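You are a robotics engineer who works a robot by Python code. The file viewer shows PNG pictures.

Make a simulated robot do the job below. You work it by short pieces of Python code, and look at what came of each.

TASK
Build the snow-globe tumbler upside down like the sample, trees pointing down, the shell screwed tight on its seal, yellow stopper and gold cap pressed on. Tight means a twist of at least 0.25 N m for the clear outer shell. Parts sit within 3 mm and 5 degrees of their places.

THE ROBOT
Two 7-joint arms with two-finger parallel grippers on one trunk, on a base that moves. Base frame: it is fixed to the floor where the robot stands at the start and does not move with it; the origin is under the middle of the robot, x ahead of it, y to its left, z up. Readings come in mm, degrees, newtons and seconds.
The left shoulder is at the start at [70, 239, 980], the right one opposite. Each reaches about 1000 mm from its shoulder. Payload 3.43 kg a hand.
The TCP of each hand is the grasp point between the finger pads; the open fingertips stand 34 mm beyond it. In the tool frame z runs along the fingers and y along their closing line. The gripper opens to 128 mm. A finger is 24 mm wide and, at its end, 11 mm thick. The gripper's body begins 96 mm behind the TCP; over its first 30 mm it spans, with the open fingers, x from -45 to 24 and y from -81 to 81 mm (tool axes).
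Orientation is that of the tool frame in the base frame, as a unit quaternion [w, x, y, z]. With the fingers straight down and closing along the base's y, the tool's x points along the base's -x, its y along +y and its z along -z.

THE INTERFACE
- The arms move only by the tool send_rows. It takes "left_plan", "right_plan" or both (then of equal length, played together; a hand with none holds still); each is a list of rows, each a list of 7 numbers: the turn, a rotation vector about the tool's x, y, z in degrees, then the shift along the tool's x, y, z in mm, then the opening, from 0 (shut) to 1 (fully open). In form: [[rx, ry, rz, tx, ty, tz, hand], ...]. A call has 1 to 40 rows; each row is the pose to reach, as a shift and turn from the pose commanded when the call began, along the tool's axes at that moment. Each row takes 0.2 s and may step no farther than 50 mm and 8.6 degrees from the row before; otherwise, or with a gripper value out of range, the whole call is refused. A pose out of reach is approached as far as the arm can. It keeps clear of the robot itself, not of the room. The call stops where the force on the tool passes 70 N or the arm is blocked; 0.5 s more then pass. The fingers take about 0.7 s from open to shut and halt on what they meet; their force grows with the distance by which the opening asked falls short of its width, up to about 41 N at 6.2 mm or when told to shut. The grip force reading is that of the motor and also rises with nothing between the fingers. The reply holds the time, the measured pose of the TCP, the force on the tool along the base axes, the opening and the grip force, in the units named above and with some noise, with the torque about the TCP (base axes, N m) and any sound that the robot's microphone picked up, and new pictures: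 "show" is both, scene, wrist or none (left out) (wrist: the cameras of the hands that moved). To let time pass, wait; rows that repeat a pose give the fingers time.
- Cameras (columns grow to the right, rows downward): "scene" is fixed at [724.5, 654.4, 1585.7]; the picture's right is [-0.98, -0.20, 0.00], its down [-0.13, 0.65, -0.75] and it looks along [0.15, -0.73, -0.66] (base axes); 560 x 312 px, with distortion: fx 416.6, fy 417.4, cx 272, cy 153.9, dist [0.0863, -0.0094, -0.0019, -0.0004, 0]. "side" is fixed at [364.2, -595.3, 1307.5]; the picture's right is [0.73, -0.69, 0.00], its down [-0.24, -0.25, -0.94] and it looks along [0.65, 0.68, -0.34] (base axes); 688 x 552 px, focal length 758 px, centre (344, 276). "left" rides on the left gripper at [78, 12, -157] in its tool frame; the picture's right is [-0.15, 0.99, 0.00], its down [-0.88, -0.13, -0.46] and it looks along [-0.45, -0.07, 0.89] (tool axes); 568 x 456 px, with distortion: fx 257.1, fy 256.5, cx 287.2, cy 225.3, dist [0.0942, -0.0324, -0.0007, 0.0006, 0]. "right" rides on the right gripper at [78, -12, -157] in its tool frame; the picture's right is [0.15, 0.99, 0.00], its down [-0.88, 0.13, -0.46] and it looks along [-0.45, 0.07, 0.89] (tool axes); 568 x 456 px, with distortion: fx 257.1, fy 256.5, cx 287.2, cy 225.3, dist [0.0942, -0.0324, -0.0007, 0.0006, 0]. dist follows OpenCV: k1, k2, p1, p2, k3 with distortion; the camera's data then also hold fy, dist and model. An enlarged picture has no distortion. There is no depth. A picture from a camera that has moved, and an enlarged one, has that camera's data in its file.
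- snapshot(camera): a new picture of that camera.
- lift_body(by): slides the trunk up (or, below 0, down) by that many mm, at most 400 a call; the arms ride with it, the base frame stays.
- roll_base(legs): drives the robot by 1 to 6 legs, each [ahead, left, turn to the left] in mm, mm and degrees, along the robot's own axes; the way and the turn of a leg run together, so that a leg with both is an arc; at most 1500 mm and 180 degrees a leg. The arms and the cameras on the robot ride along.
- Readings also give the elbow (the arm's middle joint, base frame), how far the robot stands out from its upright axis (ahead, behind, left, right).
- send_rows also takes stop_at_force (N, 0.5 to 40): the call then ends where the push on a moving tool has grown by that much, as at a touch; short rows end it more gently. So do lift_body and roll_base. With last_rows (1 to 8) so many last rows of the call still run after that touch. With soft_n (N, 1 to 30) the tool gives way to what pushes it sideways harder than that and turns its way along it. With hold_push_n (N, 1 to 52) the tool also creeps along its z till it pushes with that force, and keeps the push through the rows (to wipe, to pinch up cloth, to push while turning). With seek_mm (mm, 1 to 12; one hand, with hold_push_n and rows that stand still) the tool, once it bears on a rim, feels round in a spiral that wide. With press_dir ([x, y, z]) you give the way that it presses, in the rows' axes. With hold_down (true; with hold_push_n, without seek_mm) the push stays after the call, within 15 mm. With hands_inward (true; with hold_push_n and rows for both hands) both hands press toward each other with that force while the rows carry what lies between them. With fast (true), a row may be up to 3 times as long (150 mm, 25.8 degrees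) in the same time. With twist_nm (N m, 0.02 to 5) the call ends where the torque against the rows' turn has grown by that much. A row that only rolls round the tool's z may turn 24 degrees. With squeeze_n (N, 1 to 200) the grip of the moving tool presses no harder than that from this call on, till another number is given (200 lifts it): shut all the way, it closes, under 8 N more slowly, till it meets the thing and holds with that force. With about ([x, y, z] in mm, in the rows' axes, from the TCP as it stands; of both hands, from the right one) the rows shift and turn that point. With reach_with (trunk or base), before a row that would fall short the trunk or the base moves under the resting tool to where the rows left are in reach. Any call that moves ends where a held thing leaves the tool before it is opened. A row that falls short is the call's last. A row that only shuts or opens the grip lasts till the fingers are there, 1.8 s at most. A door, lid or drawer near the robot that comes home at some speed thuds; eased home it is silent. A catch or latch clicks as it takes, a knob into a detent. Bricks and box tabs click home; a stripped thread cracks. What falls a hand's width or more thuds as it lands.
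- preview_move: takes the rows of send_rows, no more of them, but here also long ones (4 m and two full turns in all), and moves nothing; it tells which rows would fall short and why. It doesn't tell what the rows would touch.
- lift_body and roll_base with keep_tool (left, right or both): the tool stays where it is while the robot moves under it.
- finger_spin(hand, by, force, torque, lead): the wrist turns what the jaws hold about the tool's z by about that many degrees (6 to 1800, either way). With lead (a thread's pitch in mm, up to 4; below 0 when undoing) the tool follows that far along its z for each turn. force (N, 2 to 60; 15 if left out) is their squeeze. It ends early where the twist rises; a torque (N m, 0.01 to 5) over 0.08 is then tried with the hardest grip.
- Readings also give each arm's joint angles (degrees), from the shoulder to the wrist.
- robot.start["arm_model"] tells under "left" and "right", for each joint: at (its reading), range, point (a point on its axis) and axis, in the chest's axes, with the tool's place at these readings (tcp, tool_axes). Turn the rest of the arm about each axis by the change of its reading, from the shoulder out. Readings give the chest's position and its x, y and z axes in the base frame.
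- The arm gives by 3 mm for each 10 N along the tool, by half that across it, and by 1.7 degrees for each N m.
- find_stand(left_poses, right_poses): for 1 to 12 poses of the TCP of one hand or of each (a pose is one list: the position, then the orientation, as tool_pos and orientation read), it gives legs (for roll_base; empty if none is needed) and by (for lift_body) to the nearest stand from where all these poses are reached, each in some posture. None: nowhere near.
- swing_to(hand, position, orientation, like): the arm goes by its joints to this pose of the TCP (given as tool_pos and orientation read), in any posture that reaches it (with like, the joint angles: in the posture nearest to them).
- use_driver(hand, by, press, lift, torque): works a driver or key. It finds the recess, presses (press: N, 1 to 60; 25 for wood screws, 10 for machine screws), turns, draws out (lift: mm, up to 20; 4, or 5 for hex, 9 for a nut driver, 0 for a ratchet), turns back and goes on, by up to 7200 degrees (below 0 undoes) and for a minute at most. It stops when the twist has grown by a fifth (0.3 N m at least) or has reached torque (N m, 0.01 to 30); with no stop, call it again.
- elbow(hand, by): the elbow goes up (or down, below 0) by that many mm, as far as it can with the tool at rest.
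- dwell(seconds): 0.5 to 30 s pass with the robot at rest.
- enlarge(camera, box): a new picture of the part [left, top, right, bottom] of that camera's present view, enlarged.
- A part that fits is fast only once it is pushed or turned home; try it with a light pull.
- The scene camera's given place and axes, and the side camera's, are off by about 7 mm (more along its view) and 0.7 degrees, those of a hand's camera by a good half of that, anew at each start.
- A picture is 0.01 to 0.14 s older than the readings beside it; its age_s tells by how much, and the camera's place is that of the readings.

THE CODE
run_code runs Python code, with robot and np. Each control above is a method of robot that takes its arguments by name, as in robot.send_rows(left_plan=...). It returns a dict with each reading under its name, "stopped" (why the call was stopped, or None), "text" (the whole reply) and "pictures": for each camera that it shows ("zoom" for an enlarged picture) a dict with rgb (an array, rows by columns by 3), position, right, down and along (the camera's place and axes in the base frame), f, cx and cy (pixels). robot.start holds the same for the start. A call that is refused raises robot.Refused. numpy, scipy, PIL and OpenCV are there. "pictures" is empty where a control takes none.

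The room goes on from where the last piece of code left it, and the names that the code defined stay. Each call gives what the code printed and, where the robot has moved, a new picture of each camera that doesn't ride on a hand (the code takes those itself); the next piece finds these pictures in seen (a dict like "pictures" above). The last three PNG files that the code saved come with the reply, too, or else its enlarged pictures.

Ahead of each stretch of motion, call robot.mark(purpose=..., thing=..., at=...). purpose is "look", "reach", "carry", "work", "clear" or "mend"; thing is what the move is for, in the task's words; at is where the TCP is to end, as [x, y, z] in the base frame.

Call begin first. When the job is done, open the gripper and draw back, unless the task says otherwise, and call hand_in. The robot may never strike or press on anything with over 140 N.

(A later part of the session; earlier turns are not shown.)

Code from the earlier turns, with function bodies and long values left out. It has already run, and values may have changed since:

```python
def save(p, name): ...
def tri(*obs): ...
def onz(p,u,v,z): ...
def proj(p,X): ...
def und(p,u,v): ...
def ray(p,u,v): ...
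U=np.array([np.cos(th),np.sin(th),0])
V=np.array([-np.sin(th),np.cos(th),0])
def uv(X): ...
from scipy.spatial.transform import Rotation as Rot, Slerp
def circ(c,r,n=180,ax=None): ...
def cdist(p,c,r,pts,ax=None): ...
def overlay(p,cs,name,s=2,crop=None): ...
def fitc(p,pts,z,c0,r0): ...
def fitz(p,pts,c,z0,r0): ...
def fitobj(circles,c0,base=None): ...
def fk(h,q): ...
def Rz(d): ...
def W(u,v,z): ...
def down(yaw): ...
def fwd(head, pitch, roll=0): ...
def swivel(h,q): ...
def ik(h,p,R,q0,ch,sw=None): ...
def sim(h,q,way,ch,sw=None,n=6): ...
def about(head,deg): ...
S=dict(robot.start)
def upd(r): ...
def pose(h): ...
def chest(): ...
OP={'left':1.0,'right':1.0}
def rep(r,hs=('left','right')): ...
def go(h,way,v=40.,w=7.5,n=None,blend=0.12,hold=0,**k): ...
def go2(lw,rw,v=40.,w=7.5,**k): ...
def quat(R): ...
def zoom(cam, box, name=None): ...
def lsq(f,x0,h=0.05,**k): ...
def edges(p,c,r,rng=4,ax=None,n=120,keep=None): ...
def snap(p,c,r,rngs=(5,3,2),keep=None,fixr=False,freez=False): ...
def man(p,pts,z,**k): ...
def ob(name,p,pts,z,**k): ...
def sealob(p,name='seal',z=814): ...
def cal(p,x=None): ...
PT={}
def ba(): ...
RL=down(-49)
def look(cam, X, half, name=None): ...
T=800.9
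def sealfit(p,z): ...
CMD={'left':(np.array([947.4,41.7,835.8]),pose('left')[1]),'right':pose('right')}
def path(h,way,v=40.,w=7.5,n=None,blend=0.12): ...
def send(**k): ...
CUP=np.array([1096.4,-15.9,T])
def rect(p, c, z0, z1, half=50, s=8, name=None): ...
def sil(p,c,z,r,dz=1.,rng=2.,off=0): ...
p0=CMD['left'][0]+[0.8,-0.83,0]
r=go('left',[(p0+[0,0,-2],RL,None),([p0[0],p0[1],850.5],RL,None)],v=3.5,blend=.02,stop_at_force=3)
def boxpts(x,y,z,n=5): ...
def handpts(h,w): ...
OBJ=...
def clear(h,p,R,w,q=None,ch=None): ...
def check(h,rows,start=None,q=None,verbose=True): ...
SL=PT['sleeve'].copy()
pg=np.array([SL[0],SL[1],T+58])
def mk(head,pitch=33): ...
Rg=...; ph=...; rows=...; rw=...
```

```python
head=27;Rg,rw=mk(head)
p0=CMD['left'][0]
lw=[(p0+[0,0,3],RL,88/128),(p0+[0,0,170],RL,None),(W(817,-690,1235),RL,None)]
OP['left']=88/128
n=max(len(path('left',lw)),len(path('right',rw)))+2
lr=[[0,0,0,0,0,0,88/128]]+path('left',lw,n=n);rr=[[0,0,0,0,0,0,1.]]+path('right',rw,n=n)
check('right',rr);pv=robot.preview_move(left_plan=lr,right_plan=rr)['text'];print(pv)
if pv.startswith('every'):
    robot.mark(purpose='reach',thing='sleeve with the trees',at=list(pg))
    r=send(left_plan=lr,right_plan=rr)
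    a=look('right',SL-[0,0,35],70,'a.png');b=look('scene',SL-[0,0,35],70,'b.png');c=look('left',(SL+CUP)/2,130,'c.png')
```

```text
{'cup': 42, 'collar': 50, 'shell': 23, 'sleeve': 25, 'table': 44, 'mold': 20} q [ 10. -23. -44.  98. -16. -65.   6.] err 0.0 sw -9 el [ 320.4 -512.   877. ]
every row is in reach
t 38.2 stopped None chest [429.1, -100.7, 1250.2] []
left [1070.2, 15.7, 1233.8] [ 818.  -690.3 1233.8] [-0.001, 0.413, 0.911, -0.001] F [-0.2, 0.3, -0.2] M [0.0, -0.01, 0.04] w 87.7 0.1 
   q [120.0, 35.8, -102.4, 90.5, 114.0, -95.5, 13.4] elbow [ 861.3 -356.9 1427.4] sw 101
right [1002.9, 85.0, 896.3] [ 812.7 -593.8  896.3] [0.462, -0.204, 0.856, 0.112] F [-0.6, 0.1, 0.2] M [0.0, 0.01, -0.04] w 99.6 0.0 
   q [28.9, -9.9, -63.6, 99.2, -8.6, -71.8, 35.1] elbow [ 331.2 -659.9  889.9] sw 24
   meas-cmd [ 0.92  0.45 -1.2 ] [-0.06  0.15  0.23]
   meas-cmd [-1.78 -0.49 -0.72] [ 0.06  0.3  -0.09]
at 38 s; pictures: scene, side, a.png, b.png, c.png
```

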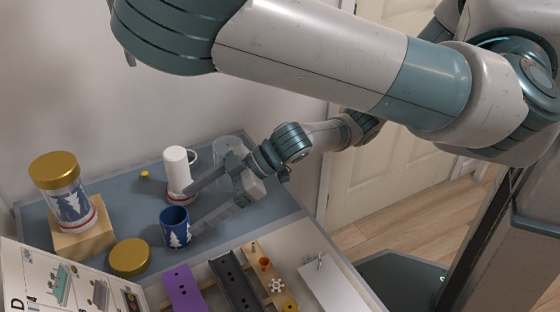

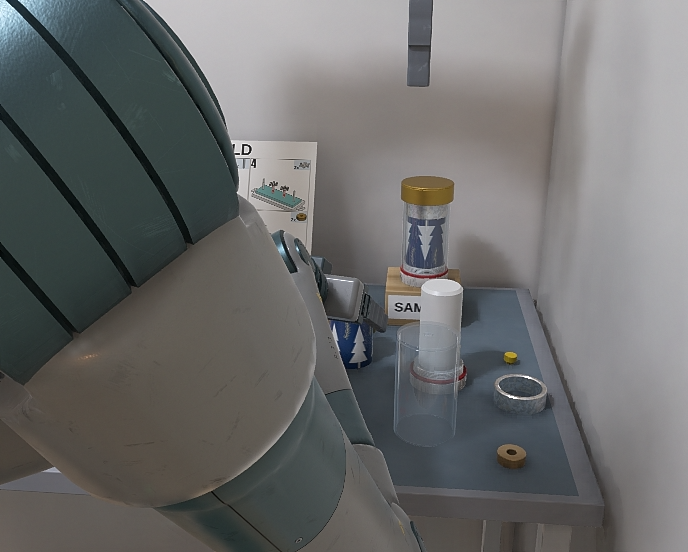

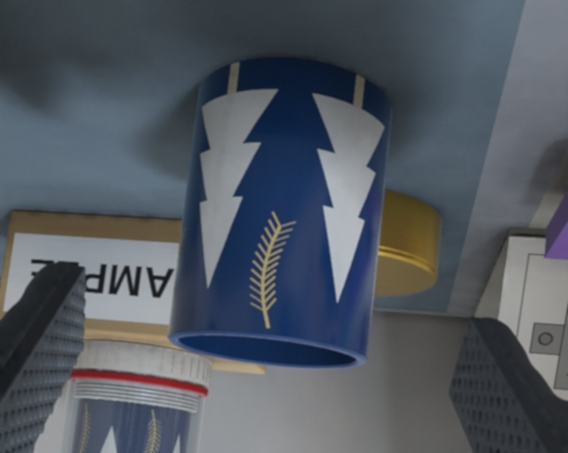

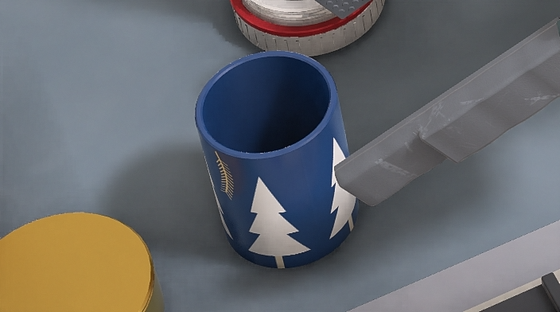

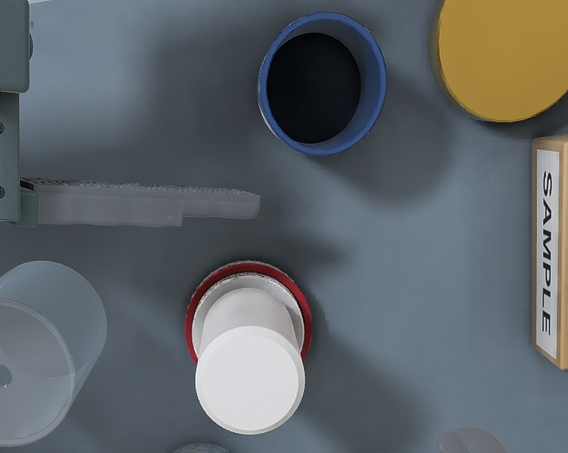

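```python
print(snap(cal(b),SL,27.4,rngs=(4,2)),snap(cal(c),SL,27.4,rngs=(4,2)),SL)
for sg in(1,-1):
  for h2,ph in((head,W(810,-620,1090)),(41,W(810,-620,1090)),(55,W(800,-600,1090)),(41,W(817,-690,1130))):
    f=lambda t:Rz((h2-head)*t)@about(head,180*t*sg)@Rg
    extra=[(pg,Rg,None),(pg+[0,0,100],Rg,62/128),(W(845,-610,1050),f(.2),None),(ph+[0,0,5],f(.6),None),(ph,f(1),None)]
    rows=path('right',extra);print(sg,h2,len(rows),robot.preview_move(right_plan=rows)['text'][:230]);check('right',rows)
```

```text
(array([1057.04,  112.28,  880.5 ]), np.float64(27.438492722412235), np.float64(0.025933872412672088), 120) (array([1057.13,  111.58,  880.5 ]), np.float64(28.65766983212423), np.float64(0.3861032272195515), 88) [1056.98  112.14  880.5 ]
1 27 31 right hand would fall short: row 31 (row 31: joint 2, 6 at its end (1 is at the shoulder); short by 2.0 mm and 86.0 degrees; another posture of the arm reaches the last pose; with reach_with the robot looks for a place from which 
{'cup': 37, 'collar': 39, 'shell': 24, 'sleeve': 13, 'cap': 59, 'table': 48, 'mold': 16} q [  6. -23. -37.  93. 160. -12.   6.] err 0.0 sw -16 el [ 301.9 -495.   869. ]
1 41 31 every row is in reach
{'cup': 37, 'collar': 39, 'shell': 24, 'sleeve': 13, 'cap': 59, 'table': 48, 'mold': 16} q [  8. -23. -30.  93. 109. -23.  64.] err 0.0 sw -18 el [ 307.1 -505.9  869.8]
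1 55 31 every row is in reach
{'cup': 37, 'collar': 39, 'shell': 16, 'sleeve': 13, 'cap': 59, 'table': 48, 'mold': 16} q [  9. -23. -26.  93. 100. -37.  81.] err 0.0 sw -19 el [ 311.1 -513.5  870.8]
1 41 31 every row is in reach
{'cup': 37, 'collar': 39, 'shell': 24, 'sleeve': 13, 'cap': 59, 'table': 48, 'wall': 77, 'mold': 16} q [ 15. -23. -23.  94.  97. -26.  82.] err 0.0 sw -16 el [ 336.9 -546.6  882.2]
-1 27 31 every row is in reach
{'cup': 37, 'collar': 39, 'shell': 24, 'sleeve': 13, 'cap': 59, 'table': 48, 'wall': 71, 'mold': 16} q [  88.  -19. -138.   93.  -37. -107.  -44.] err 0.0 sw 129 el [ 494.  -764.2 1210.7]
-1 41 31 right hand would fall short: row 31 (row 31: the arm would meet the robot's body; short by 0.0 mm and 11.0 degrees; another posture of the arm reaches the last pose; with reach_with the robot looks for a place from which the rows 
{'cup': 37, 'collar': 39, 'shell': 24, 'sleeve': 13, 'cap': 59, 'table': 48, 'wall': 37, 'mold': 16} q [  88.  -14. -139.   93.  -49.  -97.  -36.] err 0.0 sw 130 el [ 474.3 -797.7 1214.1]
-1 55 31 right hand would fall short: row 31 (row 31: the arm would meet the robot's body; short by 0.0 mm and 18.0 degrees; another posture of the arm reaches the last pose; with reach_with the robot looks for a place from which the rows 
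{'cup': 37, 'collar': 39, 'shell': 24, 'sleeve': 13, 'cap': 59, 'table': 48, 'wall': 17, 'mold': 16} q [  88.  -10. -138.   93.  -61.  -90.  -27.] err 0.0 sw 130 el [ 460.2 -817.9 1213.8]
-1 41 31 every row is in reach
{'cup': 37, 'collar': 39, 'shell': 24, 'sleeve': 13, 'cap': 59, 'table': 48, 'wall': -17, 'mold': 16} q [  91.   -4. -133.   94.  -53.  -88.  -33.] err 0.0 sw 126 el [ 433.6 -852.  1233.4]
at 38 s; pictures: scene, side
```

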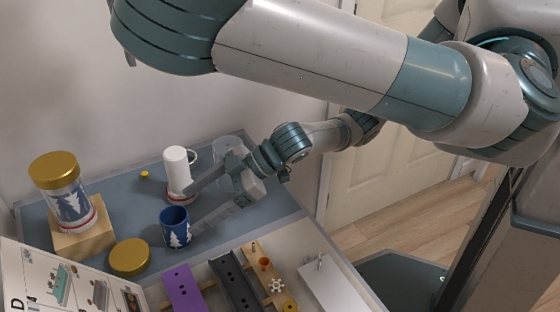

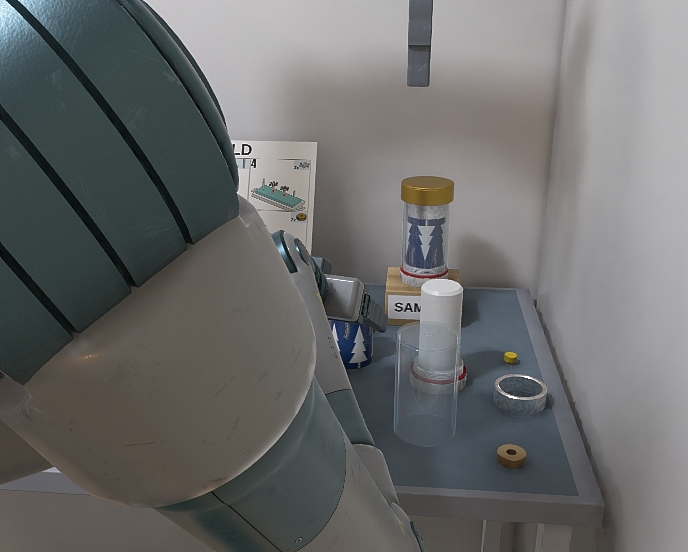

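```python
robot.mark(purpose='reach',thing='sleeve with the trees',at=list(pg))
pg2=pg+[1.2,0.4,0.5]
r=go('right',[(pg2,Rg,92/128)],v=22)
b=look('scene',SL-[0,0,35],70,'b.png');c_=snap(cal(b),SL,27.4,rngs=(4,2));print(c_)
if np.linalg.norm(c_[0]-SL)<1.5 and c_[2]<.3:
    r=send(right_plan=[[0,0,0,0,0,0,0]],squeeze_n=18)
a=look('right',SL-[0,0,35],70,'a.png');b=look('scene',SL-[0,0,35],70,'b.png');print(snap(cal(b),SL,27.4,rngs=(7,4,2)))
```

```text
t 39.9 stopped None chest [429.4, -100.5, 1250.1] []
right [1058.2, 113.3, 860.1] [ 873.  -608.7  860.1] [0.462, -0.205, 0.856, 0.111] F [0.4, 0.4, 0.4] M [-0.01, 0.0, -0.02] w 92.8 0.1 
   q [34.4, -12.8, -65.5, 83.2, -7.0, -61.4, 40.0] elbow [ 366.8 -668.4  917.4] sw 29
   meas-cmd [0.02 0.76 0.7 ] [-0.1   0.26 -0.05]
(array([1057.06,  112.29,  880.5 ]), np.float64(27.427984231611333), np.float64(0.03687807775848617), 120)
t 42.1 stopped None chest [429.3, -100.5, 1250.1] []
right [1057.6, 113.6, 860.3] [ 872.7 -608.1  860.3] [0.462, -0.205, 0.856, 0.11] F [-0.7, -0.1, -0.6] M [-0.01, 0.02, 0.01] w 60.8 14.5 
   q [34.3, -12.7, -65.5, 83.4, -7.2, -61.5, 39.9] elbow [ 365.2 -666.8  917.8] sw 29
   meas-cmd [-0.58  1.06  0.9 ] [-0.19  0.24 -0.1 ]
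(array([1057.89,  111.28,  880.5 ]), np.float64(27.44174182569222), np.float64(0.011043913910038035), 120)
at 42 s; pictures: scene, side, a.png, b.png
```

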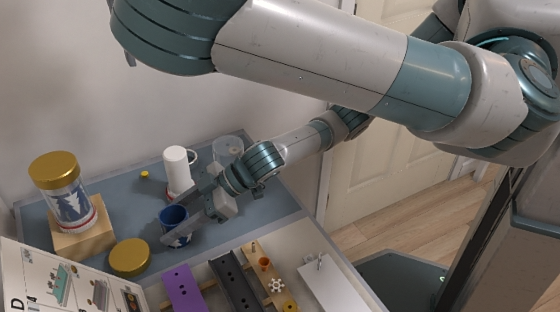

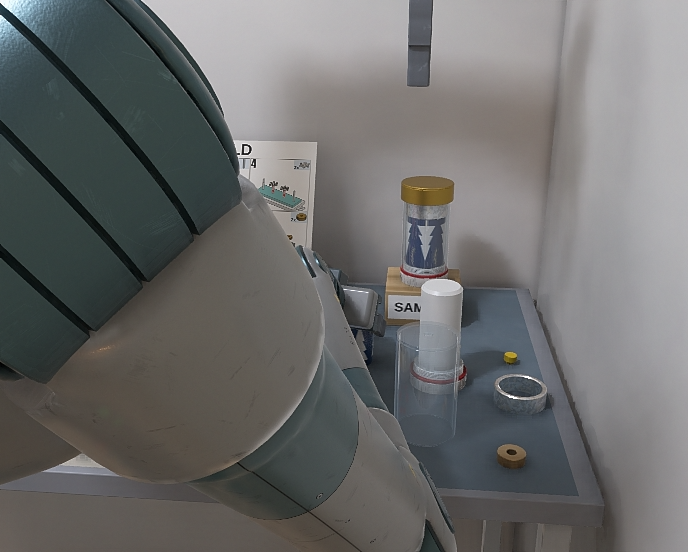

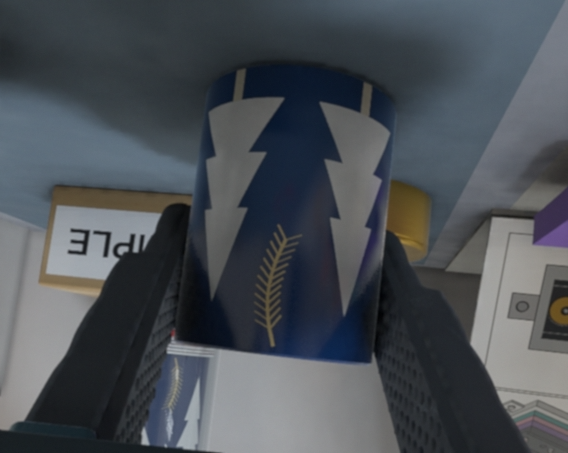

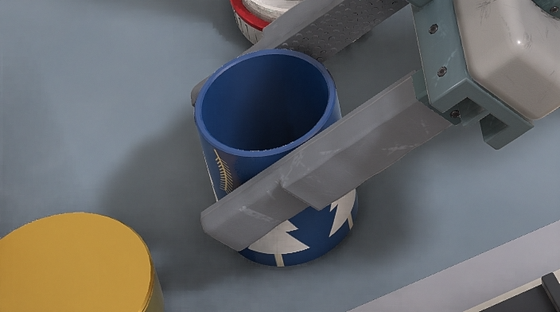

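```python
h2=43;ph=W(810,-625,1090);f=lambda t:Rz((h2-head)*t)@about(head,180*t)@Rg
extra=[(pg2+[0,0,100],Rg,None),(W(845,-610,1050),f(.2),None),(ph+[0,0,0],f(.6),None),(ph,f(1),None)]
rr=path('right',extra,w=8.2);lr=path('left',[(W(810,-625,1205),RL,86/128)],n=7);lr=[[0,0,0,0,0,0,OP['left']]]*(len(rr)-7)+lr
pv=robot.preview_move(left_plan=lr,right_plan=rr)['text'];print(pv)
if pv.startswith('every'):
    robot.mark(purpose='carry',thing='sleeve with the trees',at=list(ph))
    r=send(left_plan=lr,right_plan=rr)
    a=look('left',ph+[0,0,55],55,'a.png');b=look('scene',ph+[0,0,25],80,'b.png');c=look('side',ph+[0,0,35],70,'c.png')
```

```text
right hand would fall short: row 26, 27 (row 26: the arm would meet the robot's body; short by 0.0 mm and 5.0 degrees; another posture of the arm reaches the last pose; with reach_with the robot looks for a place from which the rows are in reach)
at 42 s; pictures: scene, side
```

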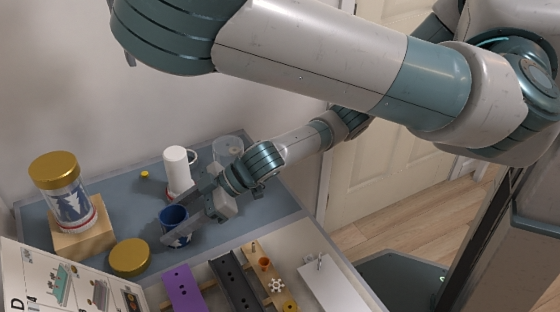

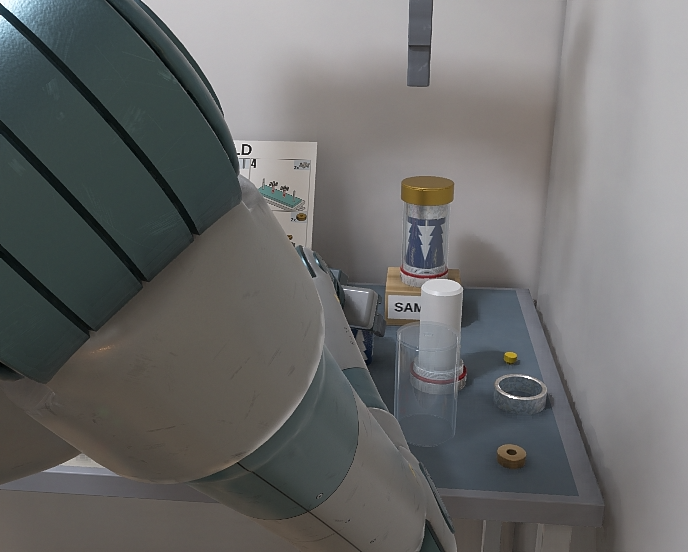

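```python
ok=[]
for h2,ph in((52,W(820,-630,1110)),(56,W(820,-630,1110)),(48,W(820,-650,1115)),(60,W(815,-615,1110))):
    f=lambda t:Rz((h2-head)*t)@about(head,180*t)@Rg
    extra=[(pg2+[0,0,100],Rg,None),(W(845,-610,1050),f(.2),None),(ph+[0,0,-15],f(.6),None),(ph,f(1),None)]
    rr=path('right',extra,w=8.2);lr=path('left',[(ph+[0,0,115],RL,86/128)],n=6);lr=[[0,0,0,0,0,0,OP['left']]]*(len(rr)-6)+lr
    pv=robot.preview_move(left_plan=lr,right_plan=rr)['text'];print(h2,pv);check('right',rr[8:])
    if pv.startswith('every'): ok.append((h2,ph,lr,rr))
if ok:
    h2,ph,lr,rr=ok[0]
    robot.mark(purpose='carry',thing='sleeve with the trees',at=list(ph))
    r=send(left_plan=lr,right_plan=rr)
    a=look('left',ph+[0,0,55],55,'a.png');b=look('scene',ph+[0,0,25],80,'b.png');c=look('side',ph+[0,0,35],70,'c.png')
```

```text
52 right hand would fall short: row 27 (row 27: the arm would meet the robot's body; short by 1.0 mm and 215.0 degrees; another posture of the arm reaches the last pose; with reach_with the robot looks for a place from which the rows are in reach)
{'cup': 75, 'shell': 12} q [ 13. -23. -25.  91. 100. -33.  82.] err 0.0 sw -16 el [ 330.9 -537.3  879. ]
56 every row is in reach
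{'cup': 71, 'shell': 8} q [ 15. -23. -23.  90. 100. -38.  85.] err 0.0 sw -16 el [ 336.  -544.6  881.5]
48 right hand would fall short: row 27 (row 27: the arm would meet the robot's body; short by 0.0 mm and 212.0 degrees; another posture of the arm reaches the last pose; with reach_with the robot looks for a place from which the rows are in reach)
{'cup': 75, 'shell': 14} q [ 14. -23. -24.  92.  99. -31.  81.] err 0.0 sw -16 el [ 332.3 -539.5  879.6]
60 every row is in reach
{'cup': 73, 'shell': 8} q [ 14. -23. -24.  90.  99. -41.  87.] err 0.0 sw -16 el [ 335.  -543.2  881. ]
t 48.7 stopped None chest [429.1, -100.6, 1249.9] []
left [1032.7, 62.4, 1224.2] [ 820.3 -630.4 1224.2] [-0.001, 0.413, 0.911, -0.002] F [0.0, -0.3, 0.6] M [-0.02, 0.01, 0.01] w 87.7 0.1 
   q [121.7, 43.7, -102.7, 100.4, 113.9, -95.5, 15.4] elbow [ 874.8 -297.9 1417.3] sw 98
right [1030.6, 62.8, 1111.8] [ 819.  -628.7 1111.8] [-0.412, 0.422, 0.225, 0.776] F [0.7, -0.4, 0.1] M [-0.03, 0.02, 0.0] w 60.8 15.1 
   q [23.9, -8.6, -42.4, 91.3, 133.6, -18.3, 66.0] elbow [ 304.3 -650.3  875.6] sw 11
   meas-cmd [ 0.52 -0.1  -0.8 ] [-0.16  0.2   0.23]
   meas-cmd [-1.58  0.3   1.8 ] [-0.15 -0.   -0.02]
at 49 s; pictures: scene, side, a.png, b.png, c.png
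```

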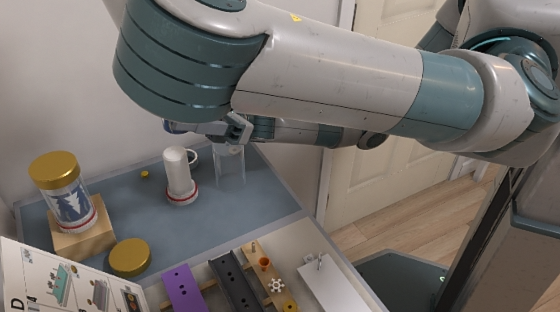

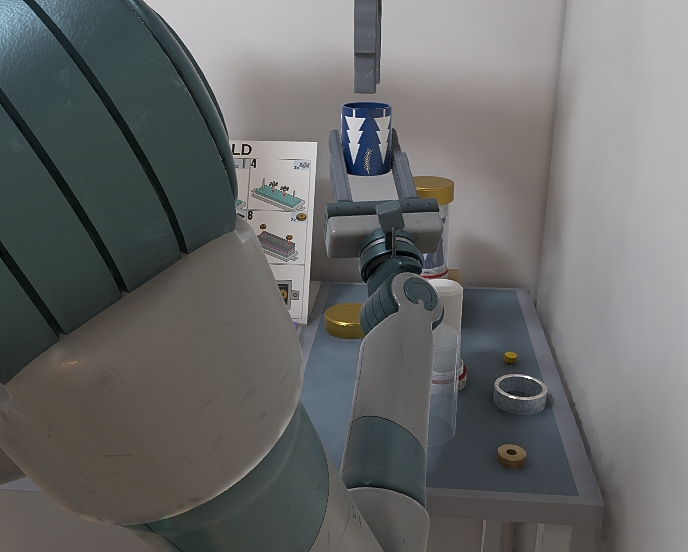

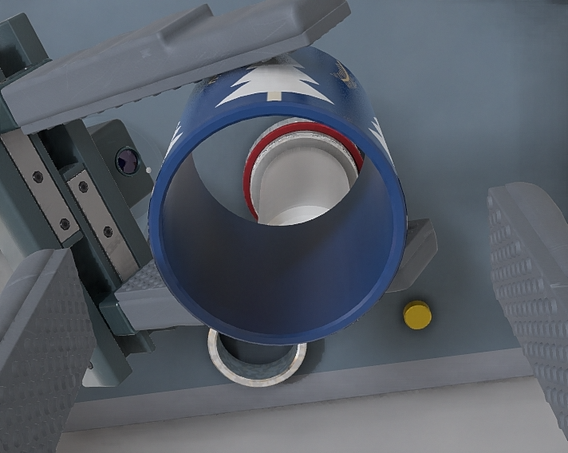

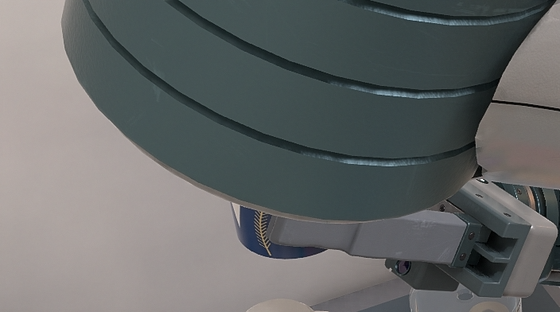

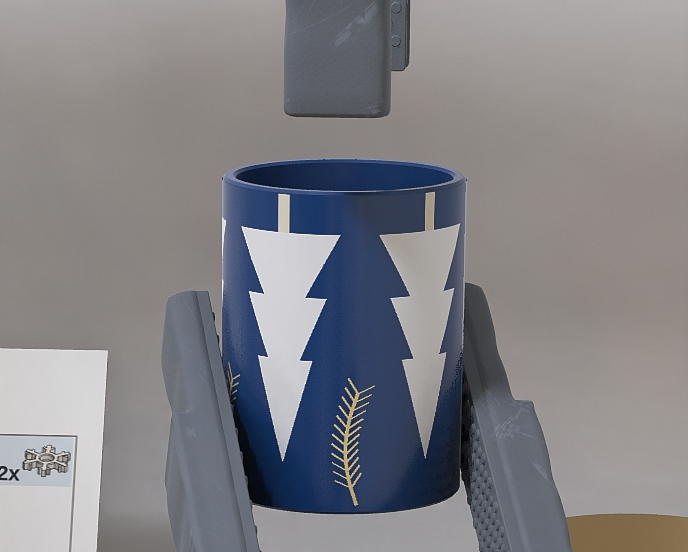

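```python
zt=1111.8+59.4
c1=man(cal(a),[(160,232),(396,222),(278,115),(275,333)],zt,rngs=(3,2));print(c1)
c2=man(cal(c),[(233,178),(456,178),(345,164),(345,191)],zt,rngs=(2,));print(c2)
X,e=tri((cal(a),*proj(cal(a),c1[0])[0]),(cal(c),*proj(cal(c),c2[0])[0]));print(X,e)
for z in(1165,1155,1145,1098): sil(c,X,z,30.6,dz=2)
print(pose('left')[0],CMD['left'][0])
rect(c,X,1080,1210,name='a.png');
```

```text
(array([1030.59,   62.73, 1171.2 ]), np.float64(27.160312898567696), np.float64(0.02306925348454625), 114)
(array([1024.37,   55.78, 1171.2 ]), np.float64(25.697623488601497), np.float64(0.5354300232455781), 83)
[1030.9   62.3 1169.9] [np.float64(0.0), np.float64(0.0)]
side z 1165 mid -0.10 dia 61.15 grad 176 240 e [ 0.7  -0.71]
side z 1155 mid -0.93 dia 59.40 grad 590 242 e [ 0.7  -0.71]
side z 1145 mid -0.05 dia 61.25 grad 284 232 e [ 0.7  -0.71]
side z 1098 mid 1.22 dia 59.70 grad 47 199 e [ 0.7  -0.71]
[1032.7   62.4 1224.2] [1032.18   62.5  1225.  ]
at 49 s; pictures: a.png
```

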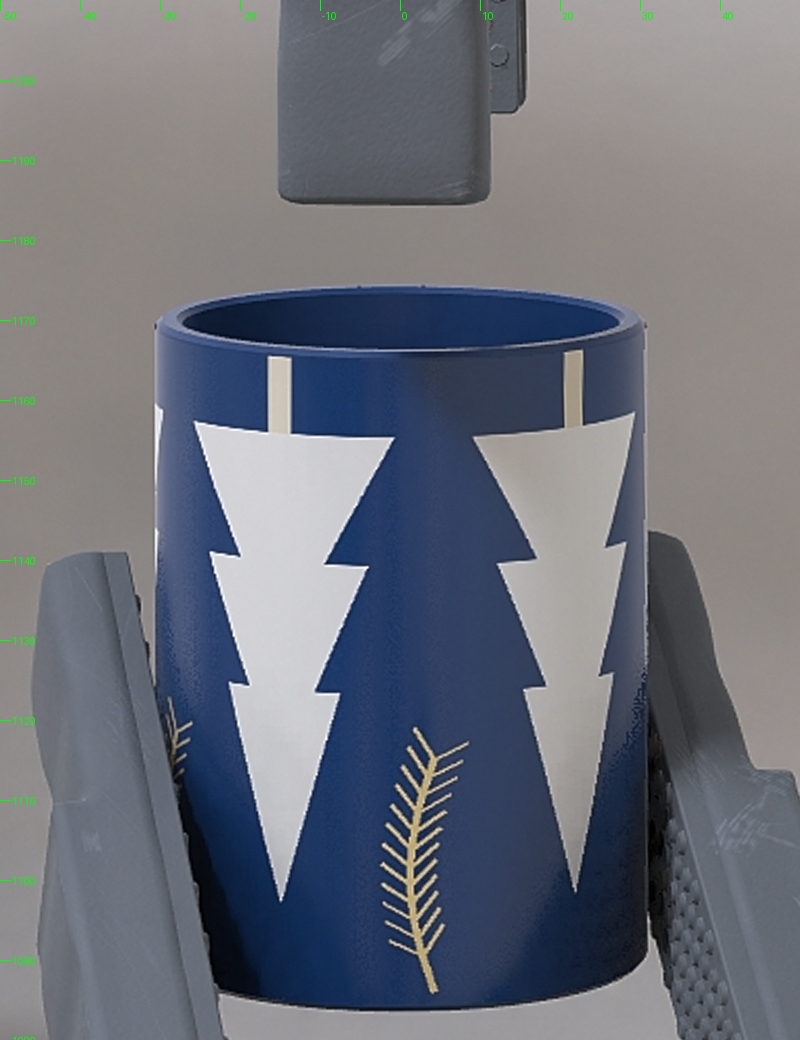

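```python
pl=CMD['left'][0]+[-1.9,0,0];pl[2]=1174.5
robot.mark(purpose='reach',thing='sleeve with the trees',at=list(pl))
rows=path('left',[(pl+[0,0,25],RL,None),(pl,RL,76/128)],v=18);rows+=[rows[-1][:6]+[0]]
r=send(left_plan=rows,squeeze_n=18);rep(r,['right'])
a=look('left',pl,55,'a.png');c=look('side',ph+[0,0,35],70,'c.png')
Rh=CMD['right'][1];p0=CMD['right'][0]
for hd,pt in((10,25),(20,25),(0,25)):
    Rc=fwd(hd,pt);pc=CUP+[0,0,22]-20*Rc[:,2]
    rw=[(p0-60*np.array([Rh[0,2],Rh[1,2],0])/.84,Rh,92/128),(W(690,-600,1010),fwd(43,-12),None),(W(620,-580,890),fwd(38,8),None)]
    rows=path('right',rw);print(robot.preview_move(right_plan=rows)['text']);check('right',rows)
    rows=path('right',rw+[(pc-80*Rc[:,2],Rc,None),(pc,Rc,None)]);print(hd,robot.preview_move(right_plan=rows)['text']);check('right',rows)
```

```text
t 51.3 stopped None chest [428.4, -100.5, 1247.5] []
left [1029.3, 63.3, 1174.4] [ 818.4 -627.5 1174.4] [0.0, 0.412, 0.911, -0.001] F [1.5, 1.3, 0.7] M [0.05, -0.03, 0.02] w 60.0 15.0 
   q [118.6, 45.2, -104.8, 104.8, 110.4, -90.7, 17.4] elbow [ 885.1 -293.6 1397.1] sw 100
   meas-cmd [-0.98  0.8  -0.1 ] [-0.1   0.05  0.33]
t 51.3 stopped None chest [428.4, -100.5, 1247.5] []
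right [1031.0, 61.8, 1108.8] [ 818.7 -629.8 1108.8] [-0.412, 0.421, 0.225, 0.776] F [-1.2, -0.7, -0.6] M [-0.01, -0.02, 0.0] w 60.8 14.7 
   q [23.9, -8.6, -42.3, 91.3, 133.6, -18.4, 65.9] elbow [ 302.8 -652.2  878. ] sw 11
every row is in reach
{'cup': 78, 'shell': 14, 'table': 72, 'mold': 9} q [ 15.  21. -75. 124. 145.  42.  53.] err 0.0 sw 33 el [  97.7 -729.1  853. ]
10 every row is in reach
{'cup': 18, 'collar': 7, 'shell': -38, 'sleeve': 39, 'ring': 22, 'stopper': 82, 'table': 5, 'mold': 19} q [ 28.  -3. -62.  89. 154.  60.  54.] err 0.0 sw 27 el [ 293.1 -688.9  877.8]
every row is in reach
{'cup': 78, 'shell': 14, 'table': 72, 'mold': 9} q [ 15.  21. -75. 124. 145.  42.  53.] err 0.0 sw 33 el [  97.7 -729.1  853. ]
20 right hand would fall short: row 16, 17 (row 16: joint 5 at its end (1 is at the shoulder); short by 11.0 mm and 0.0 degrees; another posture of the arm reaches the last pose; with reach_with the robot looks for a place from which the rows are in reach)
{'cup': 18, 'collar': 7, 'shell': -34, 'sleeve': 43, 'ring': 19, 'stopper': 72, 'table': 5, 'mold': 24} q [ 26.  -0. -58.  91. 164.  51.  42.] err 1.0 sw 27 el [ 271.6 -701.1  872.6]
every row is in reach
{'cup': 78, 'shell': 14, 'table': 72, 'mold': 9} q [ 15.  21. -75. 124. 145.  42.  53.] err 0.0 sw 33 el [  97.7 -729.1  853. ]
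0 every row is in reach
{'cup': 18, 'collar': 7, 'shell': -37, 'sleeve': 34, 'ring': 20, 'table': 5, 'mold': 6} q [ 24. -10. -59.  84. 143.  65.  58.] err 0.0 sw 18 el [ 314.  -639.9  874.8]
at 51 s; pictures: scene, side, a.png, c.png
```

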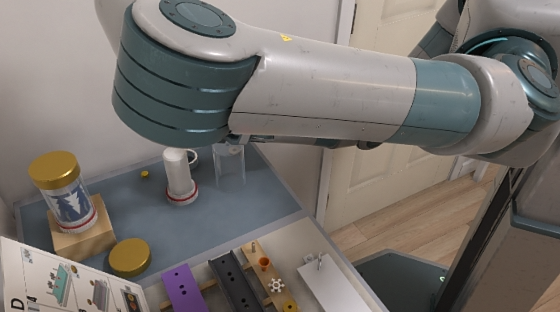

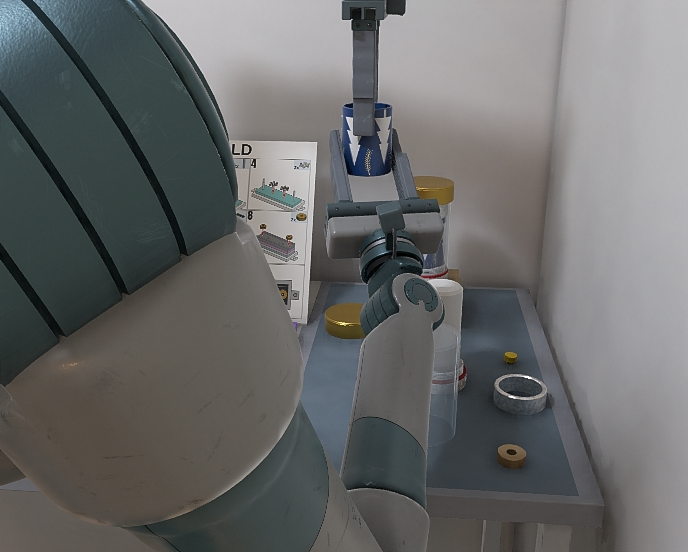

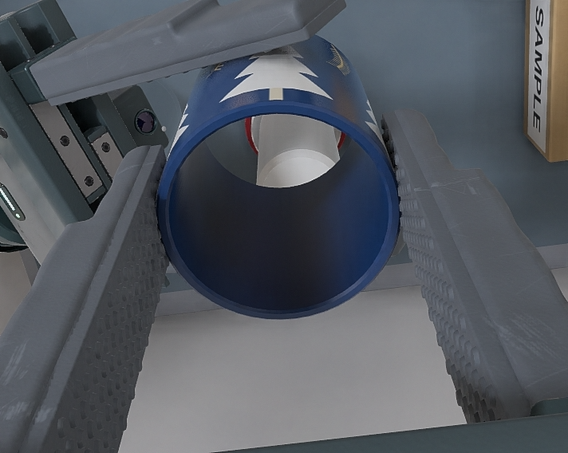

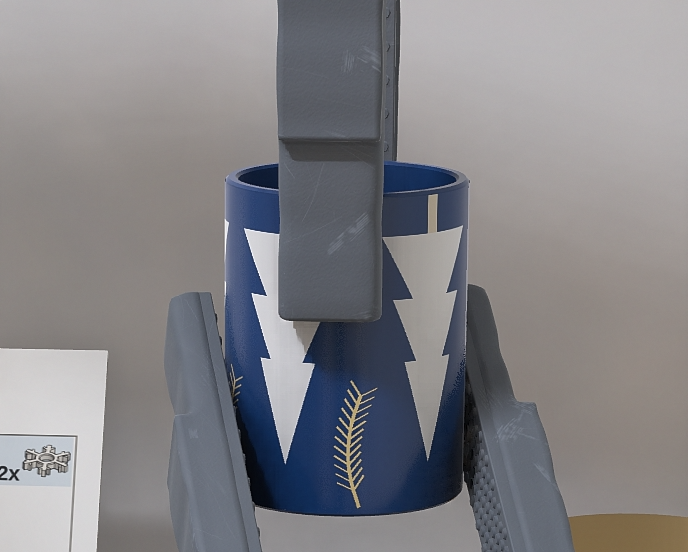

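```python
del OBJ['sleeve']
OP['right']=92/128
rw=[(p0-70*np.array([Rh[0,2],Rh[1,2],0])/.84+[0,0,5],Rh,92/128),(W(680,-605,1020),fwd(43,-12),None),(W(615,-590,905),fwd(38,8),None)]
rr=[[0,0,0,0,0,0,92/128]]+path('right',rw)
lr=path('left',[([1088,-6,1075],RL,None),([1095.4,-15.6,1033],RL,None)],v=30)
lr=[[0,0,0,0,0,0,0]]*6+lr+[lr[-1]];rr+=[rr[-1]]*(len(lr)-len(rr));print(len(lr),len(rr))
check('right',rr);pv=robot.preview_move(left_plan=lr,right_plan=rr)['text'];print(pv)
if pv.startswith('every'):
    robot.mark(purpose='carry',thing='sleeve with the trees',at=[1096,-16,915])
    r=send(left_plan=lr,right_plan=rr)
    a=look('left',CUP+[0,0,170],60,'a.png');b=look('side',CUP+[0,0,165],65,'b.png');c=look('scene',CUP+[0,0,140],55,'c.png')
```

```text
15 15
{'cup': 71, 'shell': 12, 'table': 87, 'wall': 85, 'mold': 27} q [ 17.  22. -75. 127. 147.  44.  53.] err 0.0 sw 36 el [  98.4 -745.6  860.4]
every row is in reach
t 55.3 stopped None chest [429.3, -102.0, 1250.8] []
left [1095.4, -15.6, 1033.1] [ 816.5 -730.4 1033.1] [0.0, 0.412, 0.911, -0.001] F [0.3, 0.3, 0.5] M [-0.01, 0.01, -0.04] w 60.0 14.6 
   q [104.2, 33.1, -109.0, 92.9, 101.4, -78.4, 16.9] elbow [ 876.3 -399.  1335.4] sw 106
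right [849.8, -44.3, 907.1] [ 612.3 -591.   907.1] [-0.213, 0.713, 0.247, 0.62] F [0.3, 0.4, -0.3] M [0.02, 0.01, -0.01] w 91.7 0.1 
   q [19.5, 22.9, -78.2, 127.6, 144.9, 46.1, 56.3] elbow [  99.7 -761.2  869.4] sw 39
   meas-cmd [0.  0.  0.1] [-0.1   0.05  0.33]
   meas-cmd [-1.42 -2.5   2.1 ] [-0.13 -0.06  0.09]
at 55 s; pictures: scene, side, a.png, b.png, c.png
```

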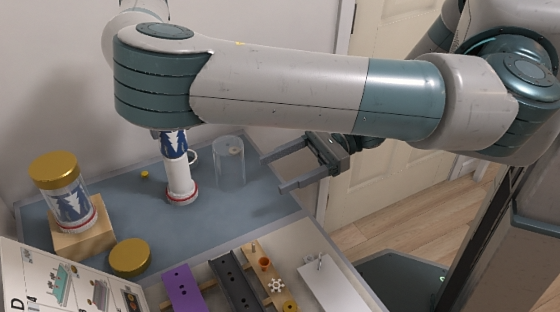

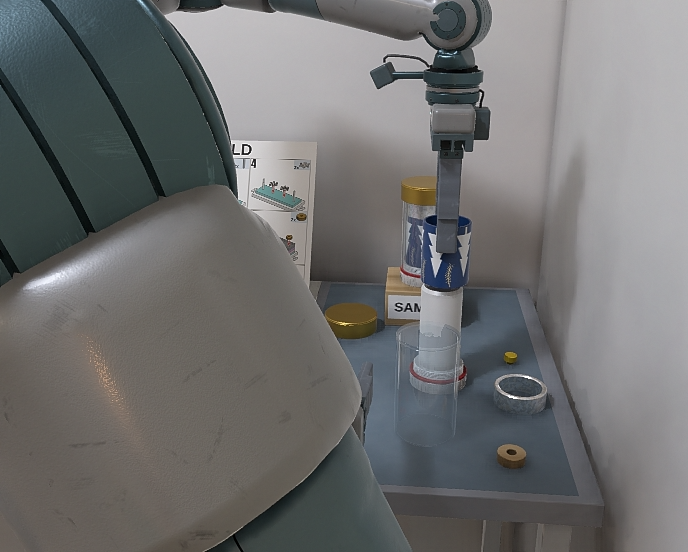

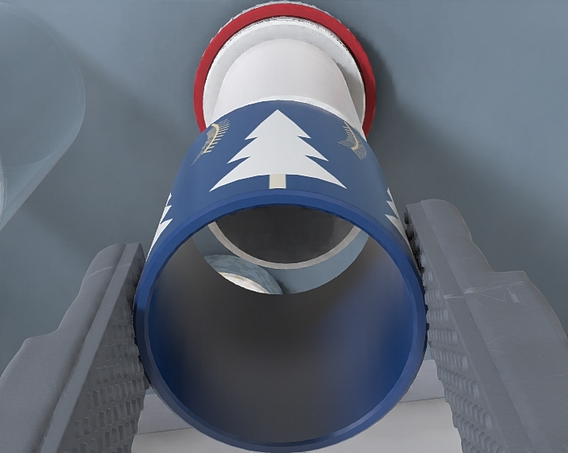

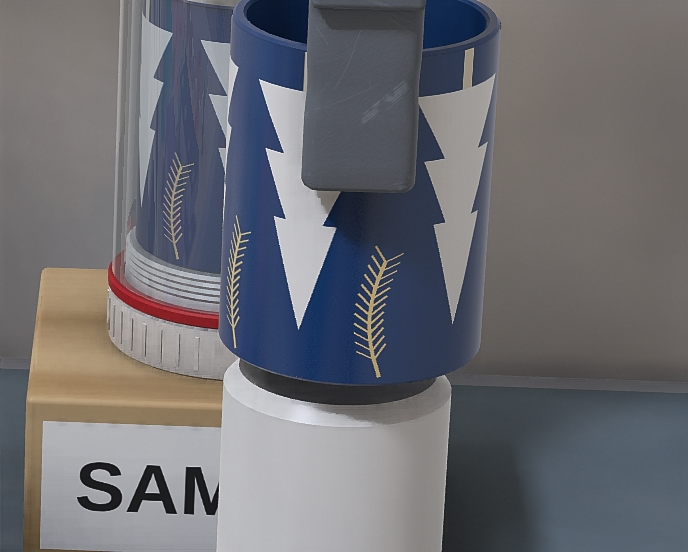

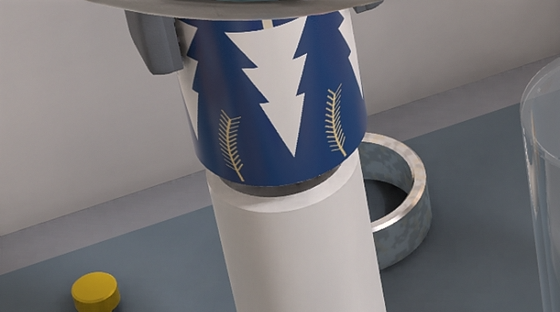

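```python
for z in(1022,1000,985,970,955): sil(b,CUP,z,30.6,dz=2,off=2.5)
for z in(930,915): sil(b,CUP,z,27,dz=2)
for z in(985,975,965,955): sil(c,CUP,z,30.6,dz=2)
for z in(925,900): sil(c,CUP,z,27,dz=2)
rect(b,CUP,900,1030,name='a.png');rect(c,CUP,890,1010,name='b.png');
```

```text
side z 1022 mid 1.85 dia 61.25 grad 86 59 e [ 0.62 -0.79]
side z 1000 mid 1.77 dia 59.10 grad 419 156 e [ 0.62 -0.79]
side z 985 mid 2.05 dia 61.65 grad 746 84 e [ 0.62 -0.79]
side z 970 mid 2.05 dia 61.65 grad 207 117 e [ 0.62 -0.79]
side z 955 mid 3.35 dia 58.95 grad 137 149 e [ 0.62 -0.79]
side z 930 mid -0.13 dia 53.90 grad 382 523 e [ 0.62 -0.79]
side z 915 mid -0.10 dia 53.85 grad 115 641 e [ 0.62 -0.79]
scene z 985 mid 0.37 dia 58.30 grad 28 243 e [-0.87 -0.48]
scene z 975 mid 0.50 dia 58.25 grad 134 397 e [-0.87 -0.48]
scene z 965 mid 1.02 dia 59.80 grad 98 411 e [-0.87 -0.48]
scene z 955 mid 1.45 dia 60.85 grad 79 69 e [-0.87 -0.48]
scene z 925 mid -0.28 dia 54.00 grad 105 467 e [-0.87 -0.48]
scene z 900 mid -0.38 dia 53.90 grad 171 122 e [-0.87 -0.48]
at 55 s; pictures: a.png, b.png
```

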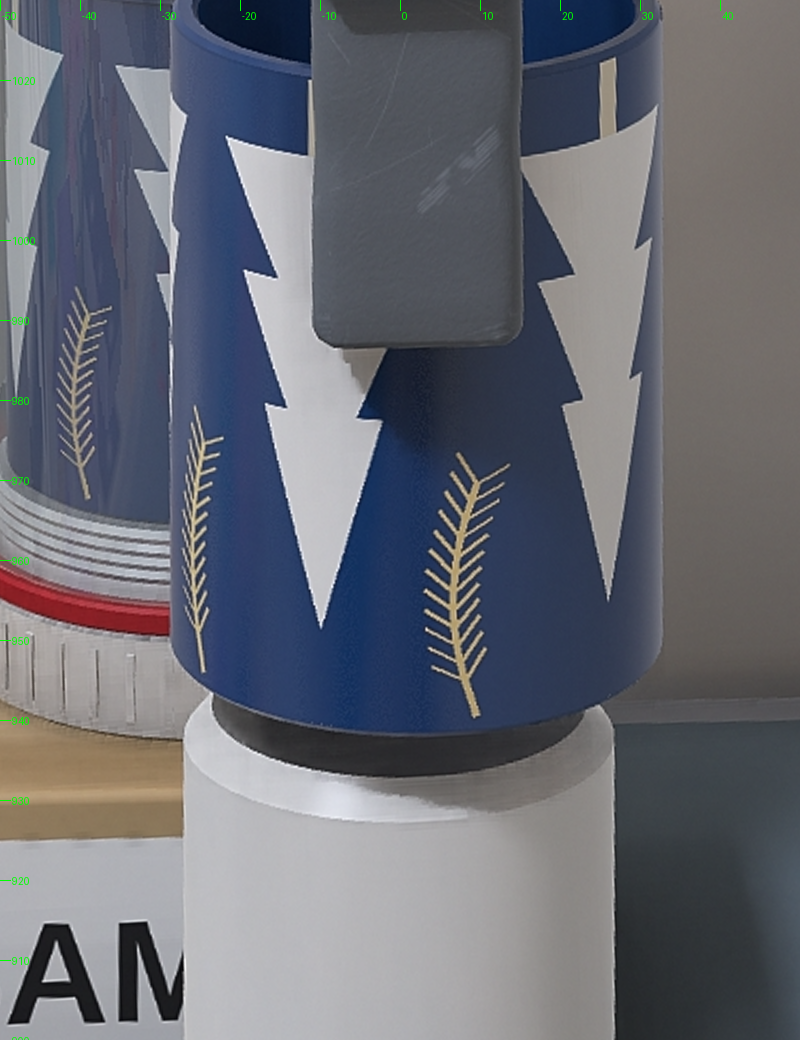

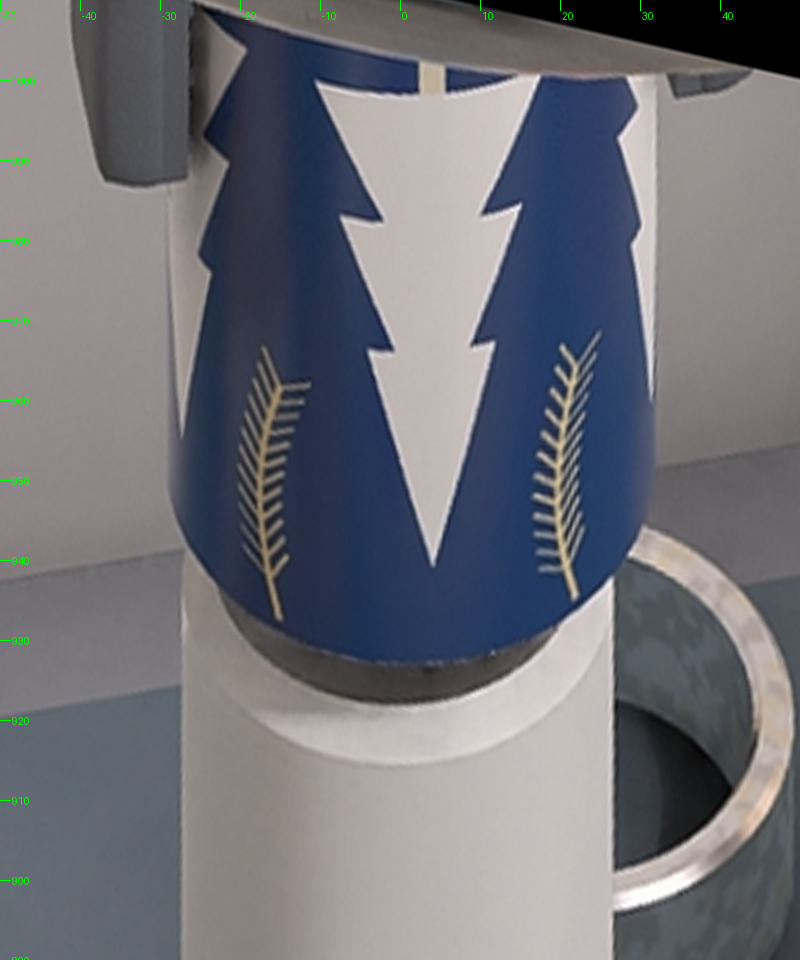

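```python
E2=np.array([[.62,-.785],[-.875,-.485]])
def solve2(s,c): return np.r_[np.linalg.solve(E2,[s,c]),0]
p0=CMD['left'][0]-solve2(2.15,1.75)
r=go('left',[(p0+[0,0,-3],RL,None),(p0+[0,0,-7],RL,None)],v=5)
b=look('side',CUP+[0,0,165],65);c=look('scene',CUP+[0,0,140],55)
for z in(1015,978,963): sil(b,CUP,z,30.7,dz=2,rng=1.6)
for z in(952,948,945): sil(c,CUP,z,30.6,dz=1.5)
rect(b,CUP,900,1030,name='a.png');rect(c,CUP,890,1010,name='b.png');
```

```text
t 56.4 stopped None chest [429.3, -101.9, 1250.8] []
left [1096.5, -12.1, 1026.7] [ 819.6 -728.5 1026.7] [0.0, 0.412, 0.911, -0.001] F [-0.2, 0.4, -0.3] M [-0.01, -0.01, 0.0] w 60.0 15.2 
   q [103.7, 33.6, -109.1, 93.2, 100.8, -78.0, 16.8] elbow [ 880.7 -395.1 1329.4] sw 106
   meas-cmd [0.76 0.5  0.7 ] [-0.1   0.05  0.33]
side z 1015 mid -0.90 dia 61.35 grad 209 63 e [ 0.62 -0.79]
side z 978 mid -0.98 dia 61.50 grad 620 97 e [ 0.62 -0.79]
side z 963 mid -0.95 dia 61.35 grad 251 129 e [ 0.62 -0.79]
scene z 952 mid 0.12 dia 57.70 grad 255 306 e [-0.87 -0.48]
scene z 948 mid 0.17 dia 58.80 grad 297 40 e [-0.87 -0.48]
scene z 945 mid -0.73 dia 61.10 grad 79 88 e [-0.87 -0.48]
at 56 s; pictures: scene, side, a.png, b.png
```

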